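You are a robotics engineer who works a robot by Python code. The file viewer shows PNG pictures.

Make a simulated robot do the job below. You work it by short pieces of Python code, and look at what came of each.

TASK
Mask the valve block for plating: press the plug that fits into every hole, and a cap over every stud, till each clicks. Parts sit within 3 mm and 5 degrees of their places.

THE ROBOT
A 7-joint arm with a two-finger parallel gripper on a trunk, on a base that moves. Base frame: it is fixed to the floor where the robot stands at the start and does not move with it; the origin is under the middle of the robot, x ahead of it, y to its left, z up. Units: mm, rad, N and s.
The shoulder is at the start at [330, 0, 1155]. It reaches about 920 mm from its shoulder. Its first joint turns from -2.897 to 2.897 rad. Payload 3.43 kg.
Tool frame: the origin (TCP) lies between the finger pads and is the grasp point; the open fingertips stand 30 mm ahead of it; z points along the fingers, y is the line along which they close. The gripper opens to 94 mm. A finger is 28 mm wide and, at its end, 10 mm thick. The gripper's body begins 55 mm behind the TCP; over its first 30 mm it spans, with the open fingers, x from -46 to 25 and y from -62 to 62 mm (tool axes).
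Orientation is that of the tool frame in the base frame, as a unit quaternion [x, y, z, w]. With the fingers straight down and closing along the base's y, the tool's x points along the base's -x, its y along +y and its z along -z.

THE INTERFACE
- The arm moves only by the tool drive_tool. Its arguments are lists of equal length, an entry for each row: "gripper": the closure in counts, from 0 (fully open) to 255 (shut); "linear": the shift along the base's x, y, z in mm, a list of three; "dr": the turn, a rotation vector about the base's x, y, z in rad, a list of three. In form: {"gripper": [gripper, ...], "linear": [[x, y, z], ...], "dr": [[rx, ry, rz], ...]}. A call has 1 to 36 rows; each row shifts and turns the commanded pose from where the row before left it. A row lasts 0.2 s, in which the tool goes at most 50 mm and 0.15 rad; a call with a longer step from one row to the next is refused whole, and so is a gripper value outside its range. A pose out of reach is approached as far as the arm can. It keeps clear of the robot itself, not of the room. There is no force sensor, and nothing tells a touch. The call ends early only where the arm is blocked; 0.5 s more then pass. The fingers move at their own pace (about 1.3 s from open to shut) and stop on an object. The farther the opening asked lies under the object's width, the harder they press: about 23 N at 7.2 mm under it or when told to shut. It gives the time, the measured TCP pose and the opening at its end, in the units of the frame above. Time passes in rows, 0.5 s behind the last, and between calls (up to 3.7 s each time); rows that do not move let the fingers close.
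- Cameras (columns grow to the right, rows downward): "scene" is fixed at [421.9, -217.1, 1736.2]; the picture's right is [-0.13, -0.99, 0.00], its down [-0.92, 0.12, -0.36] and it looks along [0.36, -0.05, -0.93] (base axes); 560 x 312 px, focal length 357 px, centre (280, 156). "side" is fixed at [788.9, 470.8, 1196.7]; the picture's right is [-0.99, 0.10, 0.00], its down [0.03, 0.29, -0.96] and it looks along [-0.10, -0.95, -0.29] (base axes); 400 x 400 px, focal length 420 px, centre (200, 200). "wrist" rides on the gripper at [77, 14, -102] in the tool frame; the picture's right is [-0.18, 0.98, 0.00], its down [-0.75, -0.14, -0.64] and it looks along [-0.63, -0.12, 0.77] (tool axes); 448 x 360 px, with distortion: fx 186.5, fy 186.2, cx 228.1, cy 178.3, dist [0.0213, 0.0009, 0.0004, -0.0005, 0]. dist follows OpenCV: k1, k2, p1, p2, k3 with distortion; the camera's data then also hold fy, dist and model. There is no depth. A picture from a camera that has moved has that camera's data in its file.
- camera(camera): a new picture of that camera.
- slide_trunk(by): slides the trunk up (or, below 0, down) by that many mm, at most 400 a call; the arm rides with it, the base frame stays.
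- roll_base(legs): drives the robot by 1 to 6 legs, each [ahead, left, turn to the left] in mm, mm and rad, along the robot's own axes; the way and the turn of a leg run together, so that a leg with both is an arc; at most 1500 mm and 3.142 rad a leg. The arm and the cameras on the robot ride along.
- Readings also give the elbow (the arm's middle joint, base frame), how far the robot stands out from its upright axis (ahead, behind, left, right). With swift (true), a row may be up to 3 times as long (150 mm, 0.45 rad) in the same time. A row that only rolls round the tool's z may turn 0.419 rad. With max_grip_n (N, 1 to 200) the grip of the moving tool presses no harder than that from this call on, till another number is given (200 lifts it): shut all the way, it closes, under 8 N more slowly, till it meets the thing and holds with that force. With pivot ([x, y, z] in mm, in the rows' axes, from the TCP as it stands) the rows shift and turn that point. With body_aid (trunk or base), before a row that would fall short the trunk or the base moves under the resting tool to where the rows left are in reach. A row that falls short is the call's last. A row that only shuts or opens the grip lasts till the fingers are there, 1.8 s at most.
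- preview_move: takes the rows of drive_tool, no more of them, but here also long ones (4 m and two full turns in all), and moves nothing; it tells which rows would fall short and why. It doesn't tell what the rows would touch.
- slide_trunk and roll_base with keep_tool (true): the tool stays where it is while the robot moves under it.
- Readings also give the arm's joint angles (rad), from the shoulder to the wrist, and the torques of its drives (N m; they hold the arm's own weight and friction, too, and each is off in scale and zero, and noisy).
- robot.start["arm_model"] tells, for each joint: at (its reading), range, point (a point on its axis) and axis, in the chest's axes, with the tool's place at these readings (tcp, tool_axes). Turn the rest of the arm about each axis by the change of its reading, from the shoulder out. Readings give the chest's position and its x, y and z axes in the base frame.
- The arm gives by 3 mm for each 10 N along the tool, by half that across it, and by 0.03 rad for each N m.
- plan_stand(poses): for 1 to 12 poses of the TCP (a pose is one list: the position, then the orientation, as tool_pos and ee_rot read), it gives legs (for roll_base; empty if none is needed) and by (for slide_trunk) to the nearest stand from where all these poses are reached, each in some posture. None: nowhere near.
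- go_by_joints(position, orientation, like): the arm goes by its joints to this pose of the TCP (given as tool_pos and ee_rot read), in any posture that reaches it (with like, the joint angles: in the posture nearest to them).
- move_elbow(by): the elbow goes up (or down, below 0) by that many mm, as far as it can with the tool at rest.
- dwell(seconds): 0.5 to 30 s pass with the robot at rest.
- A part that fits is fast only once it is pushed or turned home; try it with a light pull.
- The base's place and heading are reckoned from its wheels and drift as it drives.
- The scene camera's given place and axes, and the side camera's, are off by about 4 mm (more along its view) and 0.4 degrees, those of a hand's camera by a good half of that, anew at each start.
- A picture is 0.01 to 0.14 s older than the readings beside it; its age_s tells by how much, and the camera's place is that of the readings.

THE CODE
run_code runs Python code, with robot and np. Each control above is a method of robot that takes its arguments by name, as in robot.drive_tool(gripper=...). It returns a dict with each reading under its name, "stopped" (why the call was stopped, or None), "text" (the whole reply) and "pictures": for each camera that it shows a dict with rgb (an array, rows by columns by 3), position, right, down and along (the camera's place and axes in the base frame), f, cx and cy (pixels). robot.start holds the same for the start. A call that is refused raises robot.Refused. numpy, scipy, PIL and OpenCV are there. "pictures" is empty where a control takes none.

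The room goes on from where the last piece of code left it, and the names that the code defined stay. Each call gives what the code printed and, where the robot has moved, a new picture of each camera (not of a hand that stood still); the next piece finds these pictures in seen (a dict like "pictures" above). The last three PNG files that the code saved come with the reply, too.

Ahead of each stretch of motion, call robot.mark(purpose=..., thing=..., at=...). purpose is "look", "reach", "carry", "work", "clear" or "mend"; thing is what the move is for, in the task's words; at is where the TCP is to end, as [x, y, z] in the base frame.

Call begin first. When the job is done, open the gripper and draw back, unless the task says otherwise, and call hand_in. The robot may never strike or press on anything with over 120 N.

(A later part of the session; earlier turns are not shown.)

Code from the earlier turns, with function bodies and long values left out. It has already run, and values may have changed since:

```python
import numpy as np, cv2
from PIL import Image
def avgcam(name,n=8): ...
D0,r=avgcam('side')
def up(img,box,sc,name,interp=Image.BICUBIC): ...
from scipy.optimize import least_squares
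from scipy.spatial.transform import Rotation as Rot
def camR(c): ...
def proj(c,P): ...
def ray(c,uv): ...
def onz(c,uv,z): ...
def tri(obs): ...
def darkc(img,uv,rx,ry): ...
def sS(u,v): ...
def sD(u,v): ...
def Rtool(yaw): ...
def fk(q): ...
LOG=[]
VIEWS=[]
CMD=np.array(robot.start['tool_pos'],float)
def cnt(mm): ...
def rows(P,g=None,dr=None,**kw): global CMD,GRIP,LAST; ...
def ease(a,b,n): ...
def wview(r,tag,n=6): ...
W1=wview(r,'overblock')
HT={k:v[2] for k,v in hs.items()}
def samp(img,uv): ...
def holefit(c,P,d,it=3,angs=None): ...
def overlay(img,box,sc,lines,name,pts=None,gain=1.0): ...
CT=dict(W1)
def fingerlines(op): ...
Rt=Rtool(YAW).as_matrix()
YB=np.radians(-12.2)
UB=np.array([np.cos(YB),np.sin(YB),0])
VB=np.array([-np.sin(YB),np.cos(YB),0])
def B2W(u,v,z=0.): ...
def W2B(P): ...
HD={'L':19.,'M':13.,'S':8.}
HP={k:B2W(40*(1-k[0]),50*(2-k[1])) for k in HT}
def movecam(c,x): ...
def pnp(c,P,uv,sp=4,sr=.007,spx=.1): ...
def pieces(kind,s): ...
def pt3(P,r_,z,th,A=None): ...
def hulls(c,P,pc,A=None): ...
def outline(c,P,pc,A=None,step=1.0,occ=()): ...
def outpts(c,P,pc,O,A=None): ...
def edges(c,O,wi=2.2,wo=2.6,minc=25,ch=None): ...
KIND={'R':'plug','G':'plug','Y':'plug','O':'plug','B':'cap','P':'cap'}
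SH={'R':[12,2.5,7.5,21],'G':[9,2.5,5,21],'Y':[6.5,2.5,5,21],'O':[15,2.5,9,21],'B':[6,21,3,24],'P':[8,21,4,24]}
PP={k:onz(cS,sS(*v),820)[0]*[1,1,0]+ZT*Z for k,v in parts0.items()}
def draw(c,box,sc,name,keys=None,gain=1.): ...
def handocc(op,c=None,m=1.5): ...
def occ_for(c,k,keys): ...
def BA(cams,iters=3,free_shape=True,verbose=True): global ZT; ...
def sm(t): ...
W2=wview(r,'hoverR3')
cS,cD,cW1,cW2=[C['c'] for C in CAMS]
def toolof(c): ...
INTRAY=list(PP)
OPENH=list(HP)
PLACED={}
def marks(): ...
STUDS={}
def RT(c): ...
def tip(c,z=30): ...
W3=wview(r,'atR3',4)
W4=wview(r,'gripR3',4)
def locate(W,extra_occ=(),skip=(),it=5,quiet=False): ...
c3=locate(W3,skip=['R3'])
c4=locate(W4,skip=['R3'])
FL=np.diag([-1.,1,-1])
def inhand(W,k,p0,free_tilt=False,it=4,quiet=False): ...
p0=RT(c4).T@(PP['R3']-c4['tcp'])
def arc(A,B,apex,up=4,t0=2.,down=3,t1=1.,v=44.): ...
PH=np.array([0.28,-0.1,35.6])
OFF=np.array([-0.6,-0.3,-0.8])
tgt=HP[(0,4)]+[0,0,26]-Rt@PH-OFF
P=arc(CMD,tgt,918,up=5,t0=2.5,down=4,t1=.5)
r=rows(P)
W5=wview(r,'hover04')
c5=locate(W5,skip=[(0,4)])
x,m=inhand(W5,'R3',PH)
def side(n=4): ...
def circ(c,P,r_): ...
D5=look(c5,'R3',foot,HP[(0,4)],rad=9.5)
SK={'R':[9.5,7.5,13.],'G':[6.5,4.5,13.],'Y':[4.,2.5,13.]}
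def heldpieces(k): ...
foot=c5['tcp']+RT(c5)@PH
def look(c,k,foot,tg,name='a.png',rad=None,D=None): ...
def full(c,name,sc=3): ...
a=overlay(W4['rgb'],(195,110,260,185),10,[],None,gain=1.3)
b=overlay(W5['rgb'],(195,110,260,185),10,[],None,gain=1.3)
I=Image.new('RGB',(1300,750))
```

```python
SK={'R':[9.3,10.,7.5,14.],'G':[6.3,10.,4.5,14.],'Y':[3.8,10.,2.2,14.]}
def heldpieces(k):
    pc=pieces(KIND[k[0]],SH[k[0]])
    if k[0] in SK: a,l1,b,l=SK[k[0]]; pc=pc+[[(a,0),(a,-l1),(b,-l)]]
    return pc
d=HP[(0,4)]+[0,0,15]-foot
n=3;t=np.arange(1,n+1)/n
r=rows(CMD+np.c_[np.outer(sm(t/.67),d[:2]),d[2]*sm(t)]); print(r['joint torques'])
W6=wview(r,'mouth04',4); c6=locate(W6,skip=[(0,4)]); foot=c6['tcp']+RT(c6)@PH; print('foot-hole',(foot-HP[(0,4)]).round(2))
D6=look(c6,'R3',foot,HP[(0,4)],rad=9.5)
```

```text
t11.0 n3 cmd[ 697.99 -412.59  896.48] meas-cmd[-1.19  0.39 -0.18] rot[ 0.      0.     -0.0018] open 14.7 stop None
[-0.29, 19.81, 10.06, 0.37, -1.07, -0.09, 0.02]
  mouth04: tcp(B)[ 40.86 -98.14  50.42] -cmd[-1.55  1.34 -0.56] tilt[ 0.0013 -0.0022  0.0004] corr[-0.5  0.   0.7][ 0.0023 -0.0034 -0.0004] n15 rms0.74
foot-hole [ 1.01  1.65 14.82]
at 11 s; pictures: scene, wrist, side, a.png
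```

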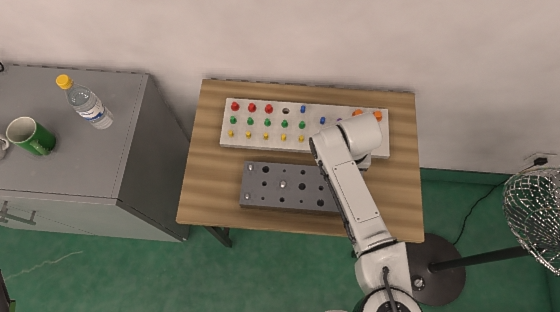

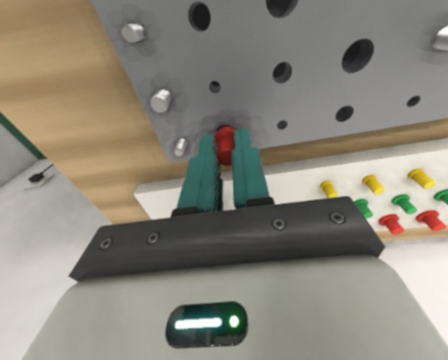

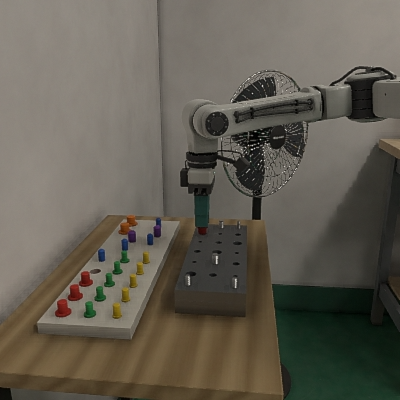

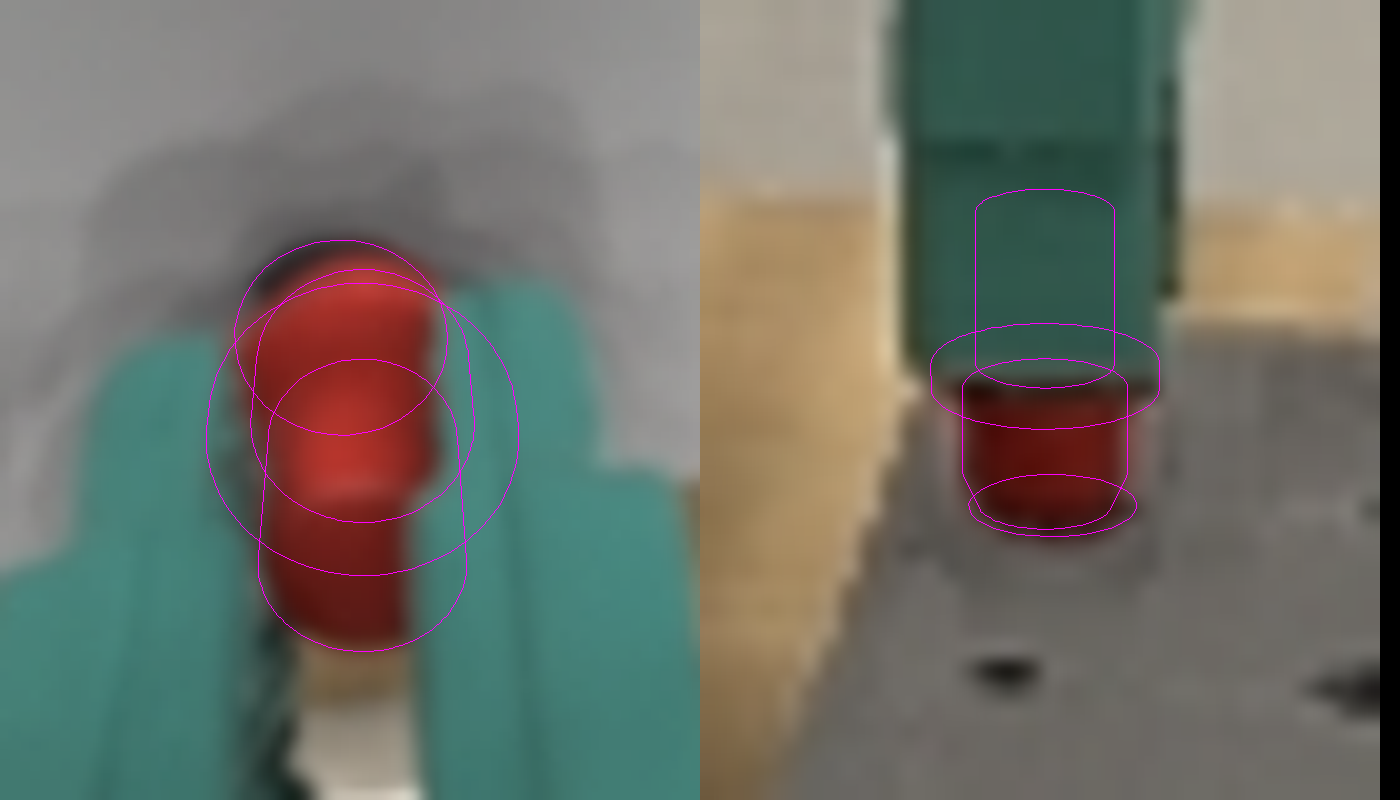

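```python
robot.mark(purpose='work',thing='red plug',at=(HP[(0,4)]+[0,0,35.6]).round(1).tolist())
d=HP[(0,4)]+[0,0,14.3]-foot
r=rows([CMD+d]); print(r['joint torques'])
W7=wview(r,'mouth04b',4); c7=locate(W7,skip=[(0,4)]); foot=c7['tcp']+RT(c7)@PH; print('foot-hole',(foot-HP[(0,4)]).round(2))
for L in LOG: print(L['t'],L['joint angles'],L['joint torques'],L['chest position'],L['elbow'])
```

```text
t11.7 n1 cmd[ 696.98 -414.24  895.96] meas-cmd[-0.18 -0.86  1.14] rot[ 0.      0.     -0.0018] open 14.7 stop None
[-0.26, 18.62, 9.8, 1.12, -1.21, 0.12, 0.02]
  mouth04b: tcp(B)[  41.2  -100.36   50.58] -cmd[-0.68  0.74  0.13] tilt[ 0.0006 -0.002   0.0003] corr[-0.1 -0.1  0.4][ 0.0026 -0.0018  0.0011] n15 rms0.82
foot-hole [ 0.87 -0.63 14.98]
2.4 [1.621, 1.681, -1.548, 2.077, 1.679, -1.534, 0.667] [0.32, 16.58, 9.64, 0.18, -1.19, 0.15, 0.04] [328.7, -0.3, 1153.4] [348.6, -368.9, 1196.2]
4.6 [0.941, 1.503, -1.674, 1.173, 1.548, -1.45, 0.452] [0.44, 23.52, 7.93, 0.63, -1.2, 0.09, 0.07] [332.0, -0.0, 1155.5] [575.6, -278.2, 1128.0]
6.0 [0.929, 1.463, -1.686, 1.152, 1.517, -1.422, 0.449] [-0.29, 23.91, 8.05, 1.05, -1.09, 0.04, 0.1] [332.0, -0.1, 1155.5] [580.0, -272.5, 1109.6]
7.0 [0.929, 1.464, -1.686, 1.152, 1.517, -1.424, 0.447] [-0.4, 23.29, 7.92, 1.11, -1.1, 0.04, 0.05] [332.0, -0.1, 1155.5] [581.3, -271.0, 1108.1]
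9.9 [1.606, 1.574, -1.691, 1.787, 1.546, -1.452, 0.398] [-1.06, 18.86, 9.93, 0.55, -1.12, 0.03, 0.06] [331.9, -0.1, 1155.8] [357.6, -371.0, 1150.9]
11.0 [1.597, 1.555, -1.705, 1.78, 1.527, -1.443, 0.401] [-0.29, 19.81, 10.06, 0.37, -1.07, -0.09, 0.02] [331.9, -0.1, 1155.8] [357.5, -370.6, 1145.4]
11.7 [1.597, 1.555, -1.705, 1.773, 1.527, -1.443, 0.394] [-0.26, 18.62, 9.8, 1.12, -1.21, 0.12, 0.02] [331.9, -0.1, 1155.8] [357.4, -371.1, 1147.0]
at 12 s; pictures: scene, wrist, side
```

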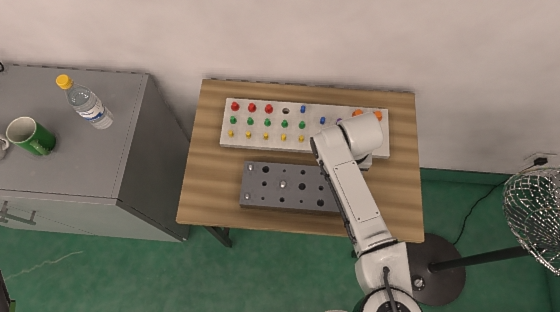

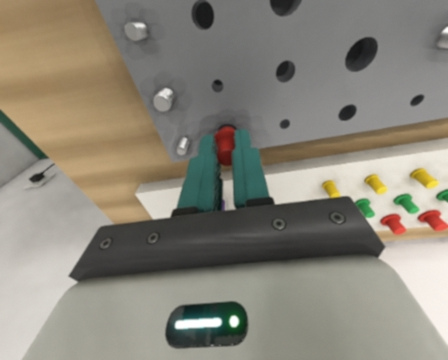

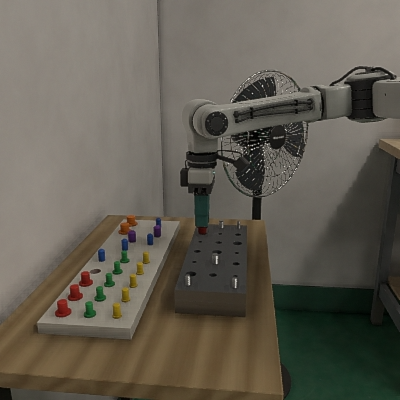

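```python
d=HP[(0,4)]-foot; d[:2]*=0.7
n=5;t=np.arange(1,n+1)/n
r=rows(CMD+np.c_[np.outer(sm(t/.3),d[:2]),d[2]*t]); print(r['joint torques'])
W8=wview(r,'in04',4); c8=locate(W8,skip=[(0,4)]); foot=c8['tcp']+RT(c8)@PH; print('foot-hole',(foot-HP[(0,4)]).round(2))
D8=look(c8,'R3',foot,HP[(0,4)],rad=9.5)
def force(a,b):
    J=fk(np.array(b['joint angles']))[2]; dt=np.array(b['joint torques'])-np.array(a['joint torques'])
    return np.linalg.lstsq(J[:3].T,dt,rcond=None)[0]
print('force on world',force(LOG[-2],LOG[-1]).round(1))
```

```text
t13.1 n5 cmd[ 696.37 -413.8   880.98] meas-cmd[-0.67 -0.5   0.12] rot[ 0.      0.     -0.0018] open 14.7 stop None
[0.56, 18.76, 9.26, 0.69, -1.23, -0.21, 0.03]
  in04: tcp(B)[  40.36 -100.06   35.75] -cmd[-0.82  0.78  0.28] tilt[-0.0003 -0.0024  0.0004] corr[0.1 0.4 0.4][ 0.0009 -0.0026  0.0012] n14 rms0.97
foot-hole [ 0.13 -0.19  0.15]
force on world [-1.4 -0.8 -0.4]
at 13 s; pictures: scene, wrist, side, a.png
```

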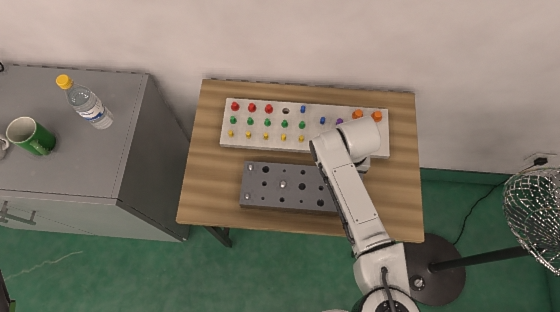

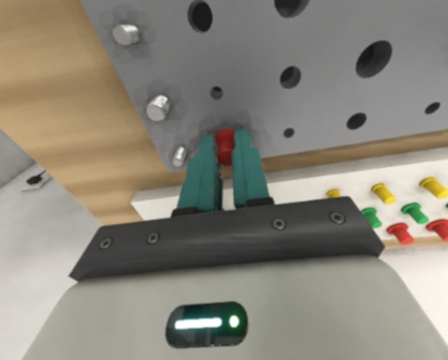

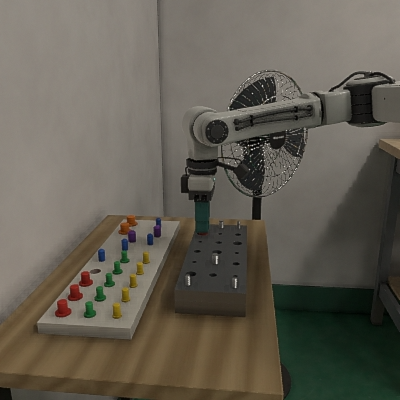

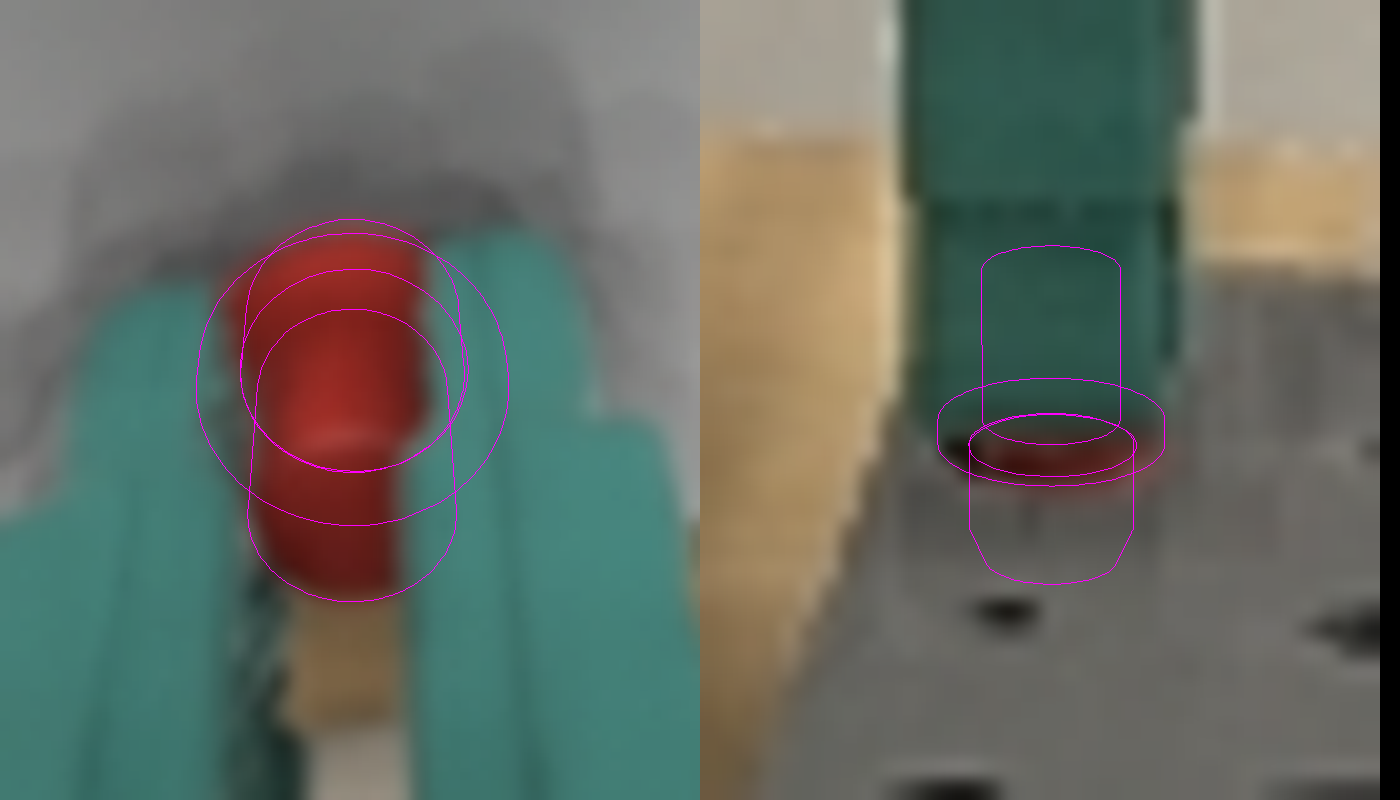

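```python
REF=LOG[-1]
x,m=inhand(W8,'R3',PH,True)
base=CMD.copy()
r=rows([base-[0,0,2.5],base-[0,0,5],base-[0,0,6]]); print(r['joint torques'],'force on world',force(REF,LOG[-1]).round(1))
W9=wview(r,'press04',4); c9=locate(W9,skip=[(0,4)]); foot=c9['tcp']+RT(c9)@PH; print('foot-hole',(foot-HP[(0,4)]).round(2))
p=RT(c9).T@(HP[(0,4)]-c9['tcp']); print('hole in tool',p.round(2)); x,m=inhand(W9,'R3',p,True)
D9=look(c9,'R3',HP[(0,4)],HP[(0,4)],rad=9.5)
```

```text
in hand [ 0.63 -0.04 35.6 ] tilt 0.015 n 55 rms 0.19
t13.8 n3 cmd[ 696.37 -413.8   874.98] meas-cmd[-0.67 -0.5   6.12] rot[-0.002   0.0002  0.0002] open 14.7 stop None
[0.79, 13.58, 4.37, -0.1, -0.58, -0.05, 0.01] force on world [  1.   -1.7 -13.9]
  press04: tcp(B)[  40.34 -100.03   35.57] -cmd[-0.83  0.81  6.1 ] tilt[-0.0005 -0.0036  0.0007] corr[0.1 0.4 0.2][ 0.0011 -0.003   0.001 ] n14 rms0.99
foot-hole [ 0.16 -0.15 -0.03]
hole in tool [4.700e-01 2.000e-02 3.557e+01]
  in hand [6.900e-01 1.000e-02 3.557e+01] tilt 0.019 n 55 rms 0.19
at 14 s; pictures: scene, wrist, side, a.png
```

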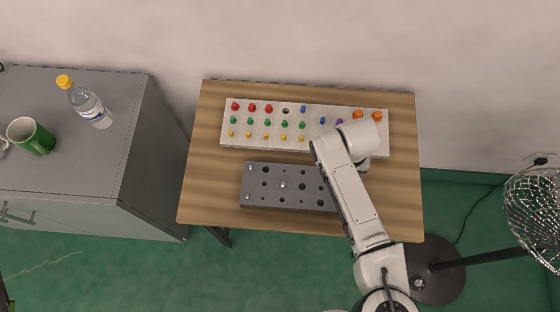

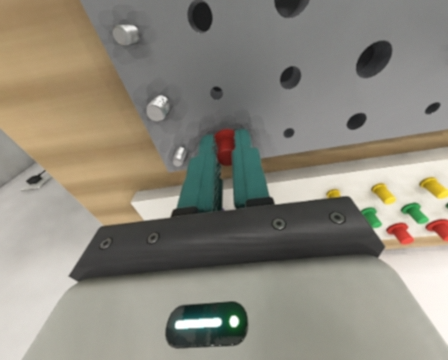

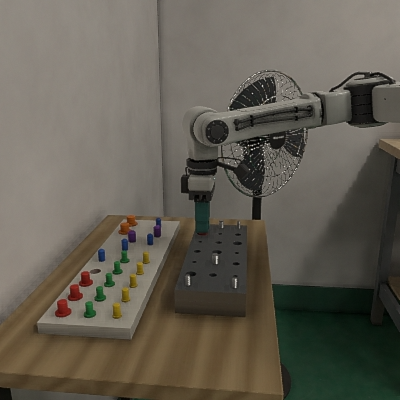

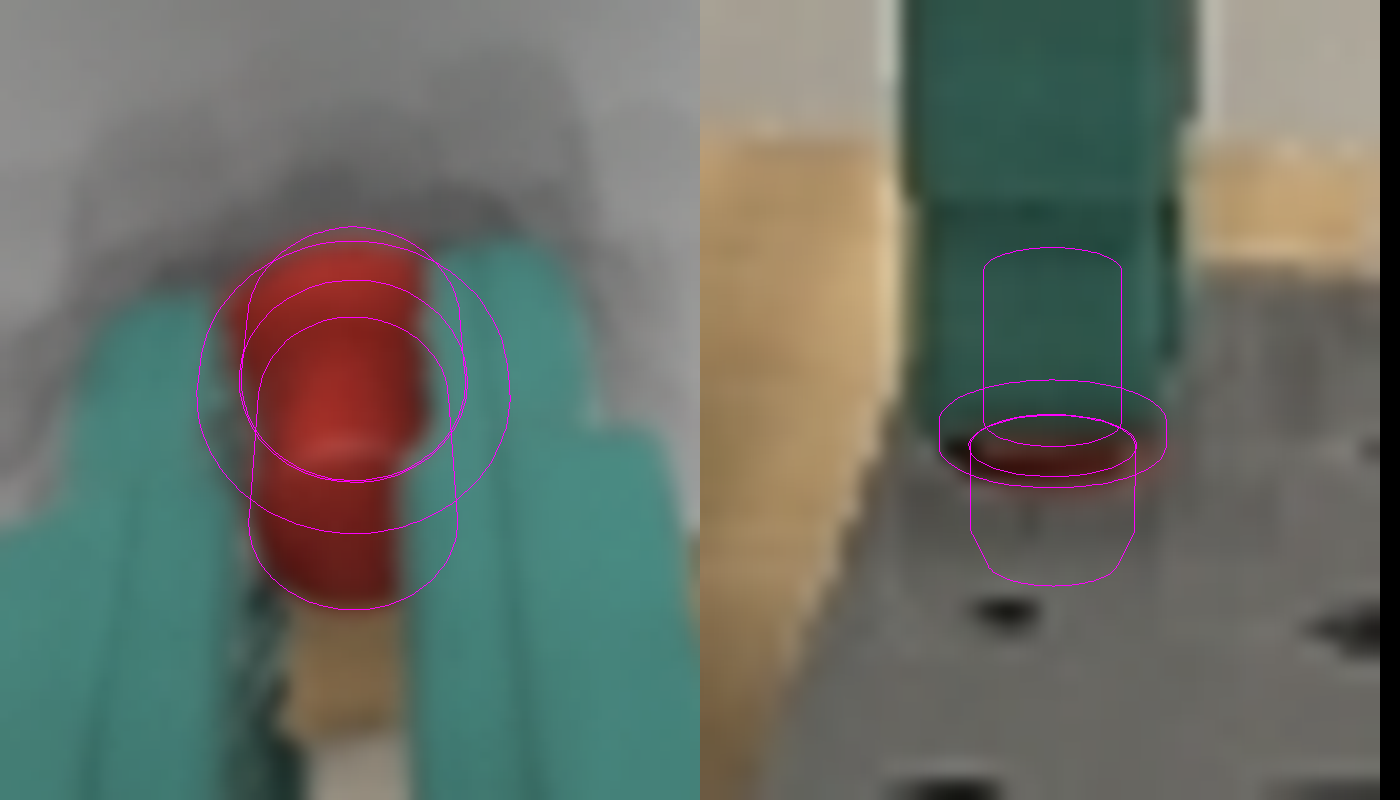

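```python
r=rows([base-[0,0,1.5],base+[0,0,2.5]]); print(r['joint torques'],'force on world',force(REF,LOG[-1]).round(1))
W10=wview(r,'pull04',4); c10=locate(W10,skip=[(0,4)]); foot=c10['tcp']+RT(c10)@PH; print('foot-hole',(foot-HP[(0,4)]).round(2))
p=RT(c10).T@(HP[(0,4)]-c10['tcp']); print('hole in tool',p.round(2)); x,m=inhand(W10,'R3',p,True)
```

```text
t14.6 n2 cmd[ 696.37 -413.8   883.48] meas-cmd[-0.67 -0.6  -2.38] rot[-0.002   0.0002  0.0002] open 14.7 stop None
[0.95, 21.75, 11.7, -0.01, -2.04, -0.22, 0.1] force on world [ 0.7 -2.   6. ]
  pull04: tcp(B)[  40.39 -100.07   35.65] -cmd[-0.79  0.77 -2.33] tilt[ 0.0005 -0.0023  0.0007] corr[0.  0.4 0.3][ 0.0008 -0.0032  0.001 ] n14 rms0.92
foot-hole [ 0.16 -0.17  0.05]
hole in tool [4.700e-01 3.000e-02 3.565e+01]
  in hand [ 0.65 -0.08 35.65] tilt 0.017 n 55 rms 0.15
at 15 s; pictures: scene, wrist, side
```

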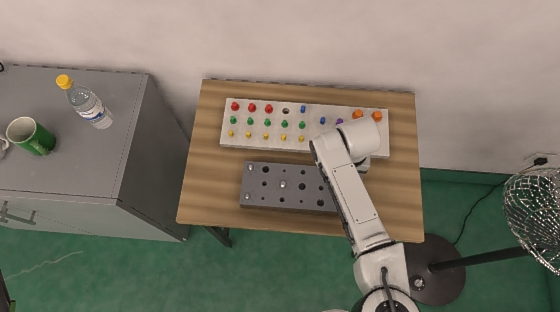

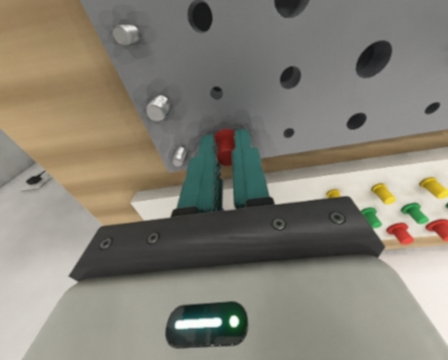

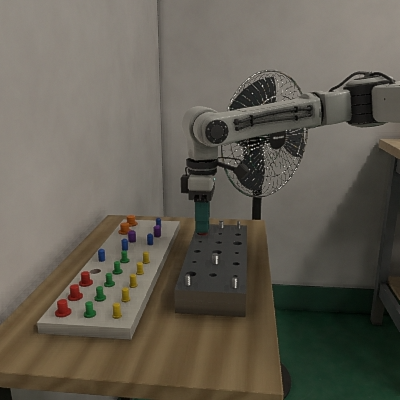

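```python
OPENH.remove((0,4)); PLACED['R3']=HP[(0,4)].copy(); HELD=None
WID={'R':15.,'G':11.5,'Y':11.5,'B':13.5,'P':17.7}
BLK=np.array([B2W(u,v,z) for u in(-60,60) for v in(-158,158) for z in(0,-40)])
_locate=locate
def locate(W,skip=(),**kw):
    # tray parts hidden behind the block are left out
    sk=list(skip); cb=W2B(W['position'])
    for k in INTRAY:
        p=W2B(PP[k]); 
        if cb[0]<62:
            a=(0-cb[2])/(p[2]-cb[2]); u=cb[0]+a*(p[0]-9-cb[0])
            if u<66: sk.append(k)
    return _locate(W,skip=sk,**kw)
c=locate(W10,skip=['R3'])
def obstacles():
    O=[]
    for k,P,pc in marks():
        for p in pc: O.append((k,P,max(a for a,b in p),P[2]+max(b for a,b in p)))
    for k,(P,s) in STUDS.items(): O.append((k,P,s[0],P[2]+s[1]))
    return O
def clearance(P,op,held=None,ph=None,ignore=()):
    Q=np.vstack([CMD,P]); t=np.linspace(0,len(P),len(P)*10+1)
    Q=np.stack([np.interp(t,np.arange(len(Q)),Q[:,i]) for i in range(3)],1)+OFF; best=(99,None)
    for k,C,r_,top in obstacles():
        if k in ignore: continue
        d=C-Q; du=np.abs(d@UB); dv=np.abs(d@VB)
        gu=np.maximum(du-14,0); gv=np.maximum(np.abs(dv-(op/2+5))-5,0)
        g=np.maximum(np.hypot(gu,gv)-r_,Q[:,2]-30-top)
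        if held:
            hp=heldpieces(held); rr=max(a for p in hp for a,b in p); lo=min(b for p in hp for a,b in p)
            g=np.minimum(g,np.maximum(np.hypot(du,dv)-r_-rr,Q[:,2]-ph[2]+lo-top))
        if g.min()<best[0]: best=(round(g.min(),1),k)
    if held:
        b=W2B(Q); lo=min(b_ for p in heldpieces(held) for a,b_ in p)
        g=np.maximum(np.maximum(np.abs(b[:,0])-60,np.abs(b[:,1])-158)-13,b[:,2]-ph[2]+lo)
    else:
        b=W2B(Q); g=np.maximum(np.maximum(np.abs(b[:,0])-74,np.abs(b[:,1])-185),b[:,2]-30)
    return best,round(g.min(),1)
NAME={'R':'red plug','G':'green plug','Y':'yellow plug','B':'blue cap','P':'purple cap'}
GZ={'R':35.,'G':35.,'Y':35.,'B':36.,'P':36.}
OFF=np.array([-0.7,0.,-0.5]); ERR=[]
def release(k,nxt):
    op=max(WID[k[0]],WID[nxt[0]] if nxt else 0)+15
    robot.mark(purpose='clear',thing=NAME[k[0]],at=(CMD+[0,0,30]).round(1).tolist())
    rows([CMD],cnt(op)); return op
def reach(k,op):
    g=PP[k]+[0,0,GZ[k[0]]]
    robot.mark(purpose='reach',thing=NAME[k[0]],at=g.round(1).tolist())
    P=arc(CMD,g-OFF,914,up=3,t0=1.7,down=5,t1=2.6)
    cl=clearance(P,op); print('clear',cl)
    assert cl[0][0]>1.5,'path too close'
    r=rows(P); W=wview(r,'at'+k,4); c=locate(W,skip=[k]); e=tip(c,GZ[k[0]])-PP[k]
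    print('  grip err (u,v,z)',np.round([e@UB,e@VB,e[2]],2)); ERR.append((W['q'],c['tcp']-CMD,'reach')); return c,e
op=release('R3','R2'); c,e=reach('R2',op)
```

```text
pull04: tcp(B)[  40.39 -100.07   35.65] -cmd[-0.79  0.77 -2.33] tilt[ 0.0005 -0.0023  0.0007] corr[0.  0.4 0.3][ 0.0008 -0.0032  0.001 ] n14 rms0.92
t16.1 n1 cmd[ 696.37 -413.8   883.48] meas-cmd[0.03 0.4  1.62] rot[-0.002   0.0002  0.0002] open 29.7 stop None
clear ((np.float64(2.2), 'R2'), np.float64(7.5))
t19.6 n15 cmd[ 930.98 -248.86  855.8 ] meas-cmd[-0.88  0.56 -2.1 ] rot[-0.002   0.0002  0.0002] open 29.7 stop None
  atR2: tcp(B)[234.88 110.16   7.87] -cmd[-0.88  0.21 -2.43] tilt[-0.0002 -0.002   0.0012] corr[ 0.4 -0.5 -0.1][-0.0002 -0.0024 -0.0007] n12 rms0.44
  grip err (u,v,z) [-0.15  0.17 -1.93]
at 20 s; pictures: scene, wrist, side
```

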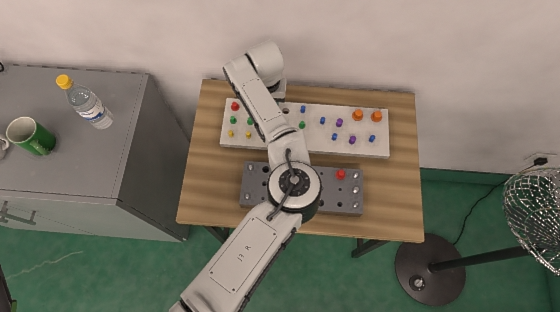

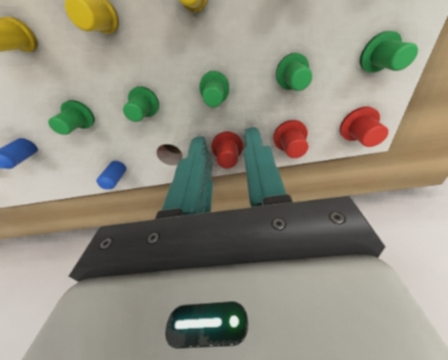

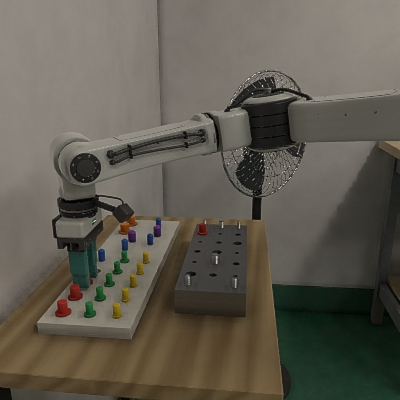

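```python
def inhand(W,k,p0,sig=(.3,.5,1.5),stilt=1e-4,it=4,quiet=False,shank=False):
    c=dict(CT); c['rgb']=W['rgb']; pc=heldpieces(k) if shank else pieces(KIND[k[0]],SH[k[0]]); x=np.r_[p0,0.]
    occ=[]; op=W['opening']
    for s in(1,-1):
        a=s*(op/2+.3)
        for (y0,y1,z0,z1) in[(0,11,29.5,0),(-1.2 if s>0 else 0,21,3,-45)]:
            pts=np.array([[xx,y,z] for xx in(-14,14) for y in(a+s*y0,a+s*y1) for z in(z0,z1)])
            occ.append(cv2.convexHull(proj(CT,pts).astype(np.float32))[:,0])
    A=lambda x:Rot.from_rotvec([0,x[3],0]).as_matrix()@FL
    for i in range(it):
        O=outline(c,x[:3],pc,A(x),step=.5,occ=occ); m,ok=edges(c,O); O,m=O[ok],m[ok]
        f=least_squares(lambda x:np.r_[((outpts(c,x[:3],pc,O,A(x))-m)*O[:,8:10]).sum(1)/.6,(x[:3]-p0)/np.array(sig),x[3]/stilt],x,x_scale=[1,1,1,.01],loss='soft_l1'); x=f.x
    if not quiet: print('  in hand',x[:3].round(2),'tilt',x[3].round(3),'n',len(O),'rms',np.sqrt(np.mean(f.fun**2)).round(2))
    return x,m
def grip(k,c,e):
    global PH,HELD,WG
    pre=RT(c).T@(PP[k]-c['tcp'])
    if np.hypot(e[0],e[1])>1.3:
        rows([CMD-np.r_[e[:2],0]*.8])
    r=rows([CMD],255); W=wview(r,'grip'+k,4); c2=locate(W,skip=[k]); WG=W
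    p0=RT(c2).T@(PP[k]-c2['tcp']); print('  before',pre.round(2),'after',p0.round(2)); ERR.append((W['q'],c2['tcp']-CMD,'grip'))
    p0[1]=-0.05
    x,m=inhand(W,k,p0,sig=(.3,.3,1.)); PH=x[:3]; HELD=k; INTRAY.remove(k)
    assert abs(r['opening']-WID[k[0]])<2.5,'odd opening'
def target(h): return HP[h] if h in HP else STUDS[h][0]
def trad(h): return HD[HT[h]]/2 if h in HP else STUDS[h][1][0]
def measure(r,h,tag):
    W=wview(r,tag+str(h),4); c=locate(W,skip=[h]); foot=c['tcp']+RT(c)@PH; e=foot-target(h)
    print('  foot-target',e.round(2)); ERR.append((W['q'],c['tcp']-CMD,tag)); return c,foot,e
def carry(h,hov=18.,apex=925):
    k=HELD; g=target(h)-Rt@PH
    robot.mark(purpose='carry',thing=NAME[k[0]],at=g.round(1).tolist())
    P=arc(CMD,g+[0,0,hov]-OFF,apex,up=5,t0=2.4,down=5,t1=2.)
    cl=clearance(P[:],WID[k[0]],k,PH,ignore=[h]); print('clear',cl)
    assert cl[0][0]>2,'path too close'
    r=rows(P); return measure(r,h,'hover')
Rt=Rtool(YB).as_matrix()
grip('R2',c,e); h=(2,3); c,foot,e=carry(h); D=look(c,HELD,foot,target(h),rad=trad(h))
```

```text
t20.5 n1 cmd[ 930.98 -248.86  855.8 ] meas-cmd[-0.68  0.46 -2.6 ] rot[-0.0018  0.0022  0.0002] open 14.4 stop None
  gripR2: tcp(B)[235.07 110.13   7.63] -cmd[-0.7   0.14 -2.67] tilt[-0.0005 -0.0022  0.0011] corr[ 0.3 -0.5  0.2][-0.0005 -0.0027 -0.0008] n12 rms0.46
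  before [-0.16 -0.17 33.07] after [ 0.04 -0.13 32.83]
  in hand [-0.04 -0.04 32.88] tilt -0.0 n 50 rms 0.12
clear ((np.float64(19.7), 'R1'), np.float64(4.0))
t24.0 n16 cmd[ 628.25 -347.06  896.88] meas-cmd[ 1.75  0.86 -0.58] rot[0.0002 0.002  0.0002] open 14.4 stop None
  hover(2, 3): tcp(B)[-40.35 -48.45  50.63] -cmd[-0.69  1.54 -0.75] tilt[ 0.0016 -0.0007  0.0014] corr[-1.1  1.3  0.2][ 0.0009 -0.0004  0.0002] n13 rms0.87
  foot-target [ 0.04  1.59 17.75]
at 24 s; pictures: scene, wrist, side, a.png
```

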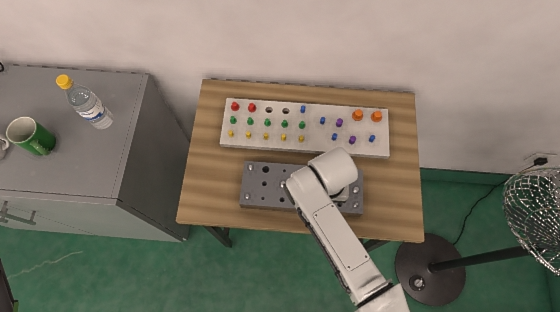

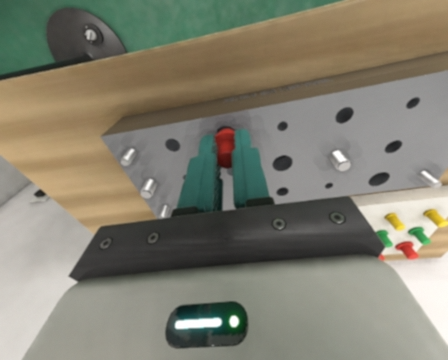

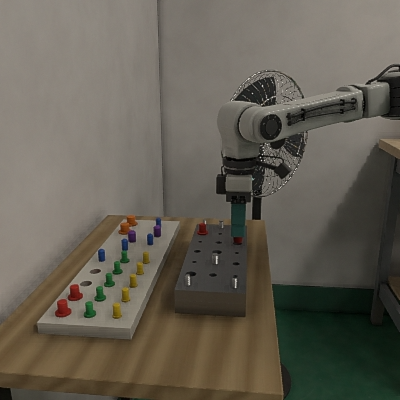

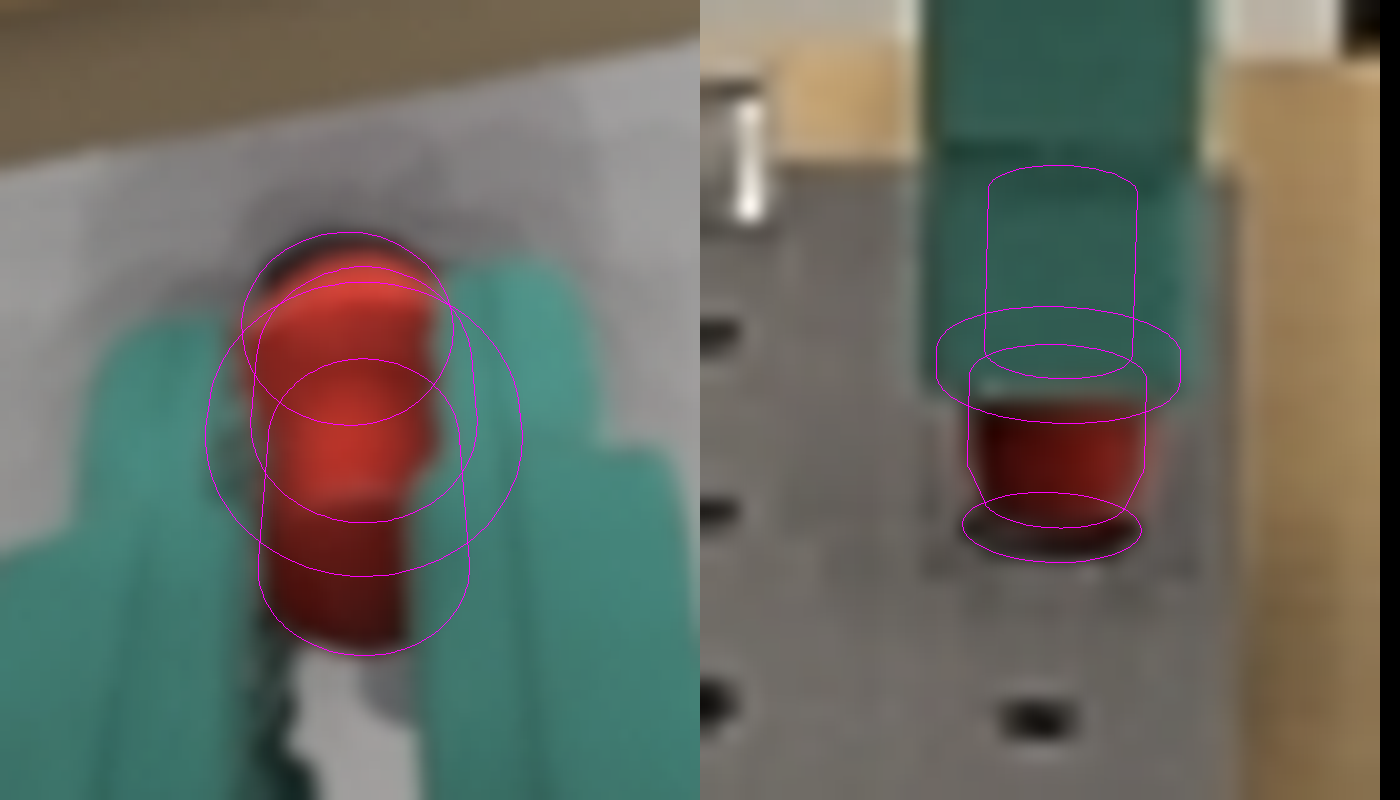

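```python
def resid(c):
    occ0=handocc(c['opening'])
    for k,P,pc in marks()+[(k,HP[k],[[(HD[HT[k]]/2,0)]]) for k in OPENH]:
        q=(P-c['position'])@camR(c).T
        if not(q[2]>30 and abs(q[0]/q[2])<1.25 and abs(q[1]/q[2])<1): continue
        O=outline(c,P,pc,occ=occ0,step=1.5)
        if len(O)<4: continue
        m,ok=edges(c,O,minc=20); O,m=O[ok],m[ok]
        if len(O)<6: continue
        d=((m-O[:,6:8])*O[:,8:10]).sum(1); A=np.c_[O[:,8:10],np.ones(len(O))]; s=np.linalg.lstsq(A,d,rcond=None)[0]
        print(k,proj(c,P)[0].round(0),len(O),s.round(2),np.std(d-A@s).round(2))
resid(c); print(); resid(c5)
# shank of the red plug, from the first plug's wrist pictures
def fitshank(k,views,free=(2,3)):
    s=np.array(SK[k[0]],float)
    for it in range(4):
        obs=[]
        for cam,P,A,occ in views:
            pc=heldpieces(k); O=outline(cam,P,pc,A,step=.5,occ=occ); O=O[O[:,0]==2]; m,ok=edges(cam,O,minc=15); obs.append((cam,P,A,O[ok],m[ok]))
        def res(x):
            SK[k[0]]=list(x); pc=heldpieces(k)
            return np.concatenate([((outpts(cam,P,pc,O,A)-m)*O[:,8:10]).sum(1)/.3 for cam,P,A,O,m in obs]+[(x-s)/[.3,2,1,1]])
        f=least_squares(res,SK[k[0]],loss='soft_l1'); SK[k[0]]=list(f.x)
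    print(np.round(SK[k[0]],2),np.sqrt(np.mean(f.fun**2)),[len(o[3]) for o in obs])
def wc(W): q=dict(CT); q['rgb']=W['rgb']; return q
PH1=np.array([0.28,-0.1,35.6])
fitshank('R3',[(wc(W5),PH1,FL,handocc(15.5)),(D5,c5['tcp']+RT(c5)@PH1,None,[])])
for W,p in[(W5,PH1),(W6,PH1),(W7,PH1),(VIEWS[-1],PH)]:
    inhand(W,'R3',p,sig=(1,.3,.05),stilt=.05,shank=True)
look(c5,'R3',c5['tcp']+RT(c5)@PH1,HP[(0,4)],rad=9.5,D=D5);
```

```text
G0 [415. 230.] 44 [ 0.06  0.01 -0.15] 0.17
Y0 [429. 212.] 36 [ 0.15  0.03 -0.09] 0.17
Y1 [390. 216.] 19 [-0.11  0.02 -0.02] 0.1
(0, 0) [379. 179.] 36 [-0.07  0.03 -0.03] 0.05
(0, 1) [329. 186.] 14 [-0.01 -0.05 -0.1 ] 0.06
(0, 2) [283. 192.] 8 [-0.2   0.05  0.05] 0.02
(1, 0) [393. 147.] 31 [ 0.01 -0.02  0.01] 0.07
(1, 2) [283. 164.] 27 [ 0.04 -0.04  0.  ] 0.07
(1, 3) [233. 171.] 11 [-0.28  0.45 -0.37] 0.21
(2, 0) [413. 103.] 24 [-0.03  0.01  0.14] 0.07
(2, 1) [344. 115.] 34 [0.03 0.01 0.14] 0.07
(2, 2) [283. 126.] 20 [ 0.04 -0.02  0.14] 0.06
(2, 3) [226. 136.] 13 [-0.51 -1.46 -1.11] 0.06
(2, 4) [173. 145.] 28 [-0.   -0.03  0.1 ] 0.05

R1 [421. 211.] 50 [ 0.09  0.04 -0.09] 0.14
G1 [436. 189.] 28 [ 0.12  0.07 -0.07] 0.06
G2 [395. 194.] 45 [-0.    0.02 -0.11] 0.09
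Y2 [409. 169.] 45 [ 0.04  0.01 -0.08] 0.09
Y3 [365. 175.] 40 [-0.08 -0.02 -0.05] 0.07
Y4 [324. 180.] 37 [-0.09 -0.08 -0.07] 0.11
P1 [219. 198.] 9 [ 1.01 -0.73 -1.27] 0.07
R3 [228. 131.] 16 [-0.36  0.83 -0.11] 0.12
(0, 1) [405. 100.] 23 [-0.   -0.01  0.07] 0.06
(0, 2) [340. 111.] 33 [-0.02 -0.03  0.1 ] 0.08
(0, 3) [282. 122.] 19 [ 0.01 -0.04  0.1 ] 0.04
(1, 2) [351.  58.] 62 [ 0.03 -0.06  0.21] 0.1
(1, 3) [282.  73.] 38 [0.05 0.04 0.29] 0.06
(1, 4) [219.  86.] 22 [0.   0.07 0.27] 0.1
(2, 3) [282.   2.] 36 [-0.06 -0.08  0.37] 0.12
(2, 4) [206.  22.] 49 [ 0.01 -0.07  0.23] 0.16
[ 9.2   9.6   9.2  12.71] 0.7687559394258371 [31, 31]
  in hand [-3.00e-02 -1.00e-02  3.56e+01] tilt 0.039 n 54 rms 0.33
  in hand [ 0.17  0.   35.6 ] tilt -0.02 n 51 rms 0.17
  in hand [ 0.14  0.09 35.6 ] tilt -0.022 n 52 rms 0.18
  in hand [-0.19 -0.19 32.88] tilt -0.021 n 45 rms 0.13
at 24 s; pictures: a.png
```

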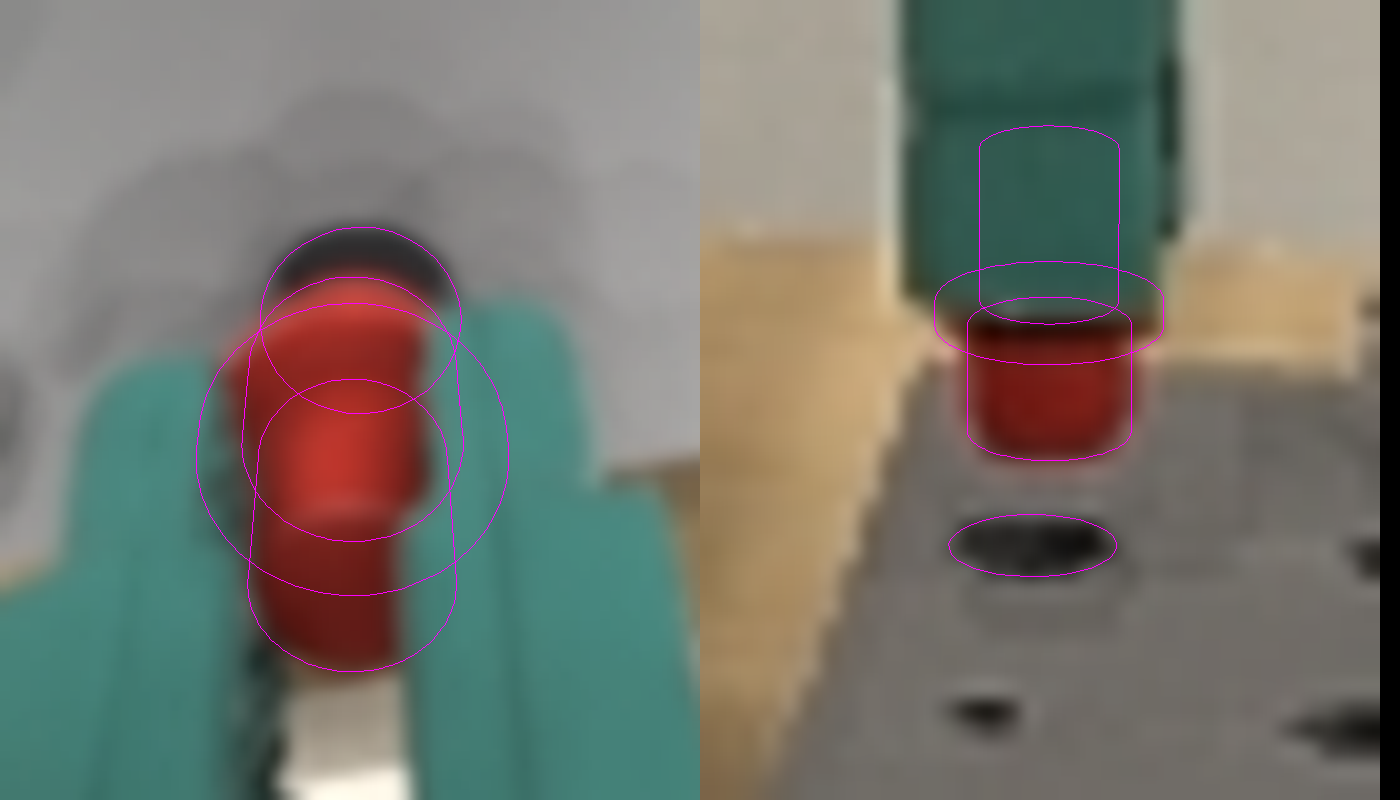

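```python
SK['R']=[9.2,11.7,8.6,13.]; SK['G']=[6.2,11.7,5.6,13.]; SK['Y']=[3.7,11.7,3.2,13.]
def enter(h,e,to=8.,gain=.85,n=4):
    robot.mark(purpose='work',thing=NAME[HELD[0]],at=(target(h)-Rt@PH).round(1).tolist())
    d=np.r_[-e[:2]*gain,to-e[2]]; t=np.arange(1,n+1)/n
    r=rows(CMD+np.c_[np.outer(sm(t/.4),d[:2]),d[2]*sm(t)]); return measure(r,h,'enter')
def press(h,e,over=6.):
    global REF
    REF=LOG[-1]; d=np.r_[-e[:2]*0,-e[2]-over]; n=max(3,int(np.ceil(-d[2]/4))); t=np.arange(1,n+1)/n
    r=rows(CMD+np.outer(np.sin(t*np.pi/2),d)); print('  force',force(REF,LOG[-1]).round(1)); return measure(r,h,'press')
def pull(h,c,up=2.5):
    z=c['tcp'][2]+up; d=z-CMD[2]
    r=rows([CMD+[0,0,d*.55],CMD+[0,0,d]]); print('  force',force(REF,LOG[-1]).round(1)); return measure(r,h,'pull')
c,foot,e=enter(h,e)
if e[2]<9.7:
    c,foot,e=press(h,e); zp=e[2]
    if abs(zp)<1: c,foot,e=pull(h,c)
D=look(c,HELD,foot,target(h),rad=trad(h))
```

```text
t25.1 n4 cmd[ 628.22 -348.41  887.13] meas-cmd[ 0.88  1.01 -1.63] rot[-0.0018  0.0022  0.0002] open 14.4 stop None
  enter(2, 3): tcp(B)[-39.98 -50.27  40.78] -cmd[-0.68  1.04 -0.85] tilt[ 0.0006 -0.0012  0.0009] corr[-0.6  0.   1.5][ 0.0028 -0.0037  0.001 ] n14 rms0.71
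  foot-target [ 0.02 -0.3   7.9 ]
t26.0 n4 cmd[ 628.22 -348.41  873.24] meas-cmd[ 0.88 -0.19  4.66] rot[-0.002   0.0002  0.0002] open 14.4 stop None
  force [  1.8  -1.6 -13.7]
  press(2, 3): tcp(B)[-39.91 -50.06  32.9 ] -cmd[-0.57  1.22  5.17] tilt[ 0.0003 -0.0018  0.0007] corr[-0.5  1.  -0.4][ 0.0018 -0.0019 -0.0002] n12 rms0.67
  foot-target [ 0.16 -0.12  0.02]
t26.6 n2 cmd[ 628.22 -348.41  880.9 ] meas-cmd[ 0.88 -0.19 -3.  ] rot[ 0.0022  0.0018 -0.0018] open 14.4 stop None
  force [-2.5  1.8  6.9]
  pull(2, 3): tcp(B)[-39.87 -50.07  32.9 ] -cmd[-0.52  1.21 -2.5 ] tilt[ 0.001  -0.0011  0.0005] corr[-0.5  1.  -0.4][ 0.0019 -0.0018 -0.0001] n12 rms0.70
  foot-target [ 0.18 -0.11  0.02]
at 27 s; pictures: scene, wrist, side, a.png
```

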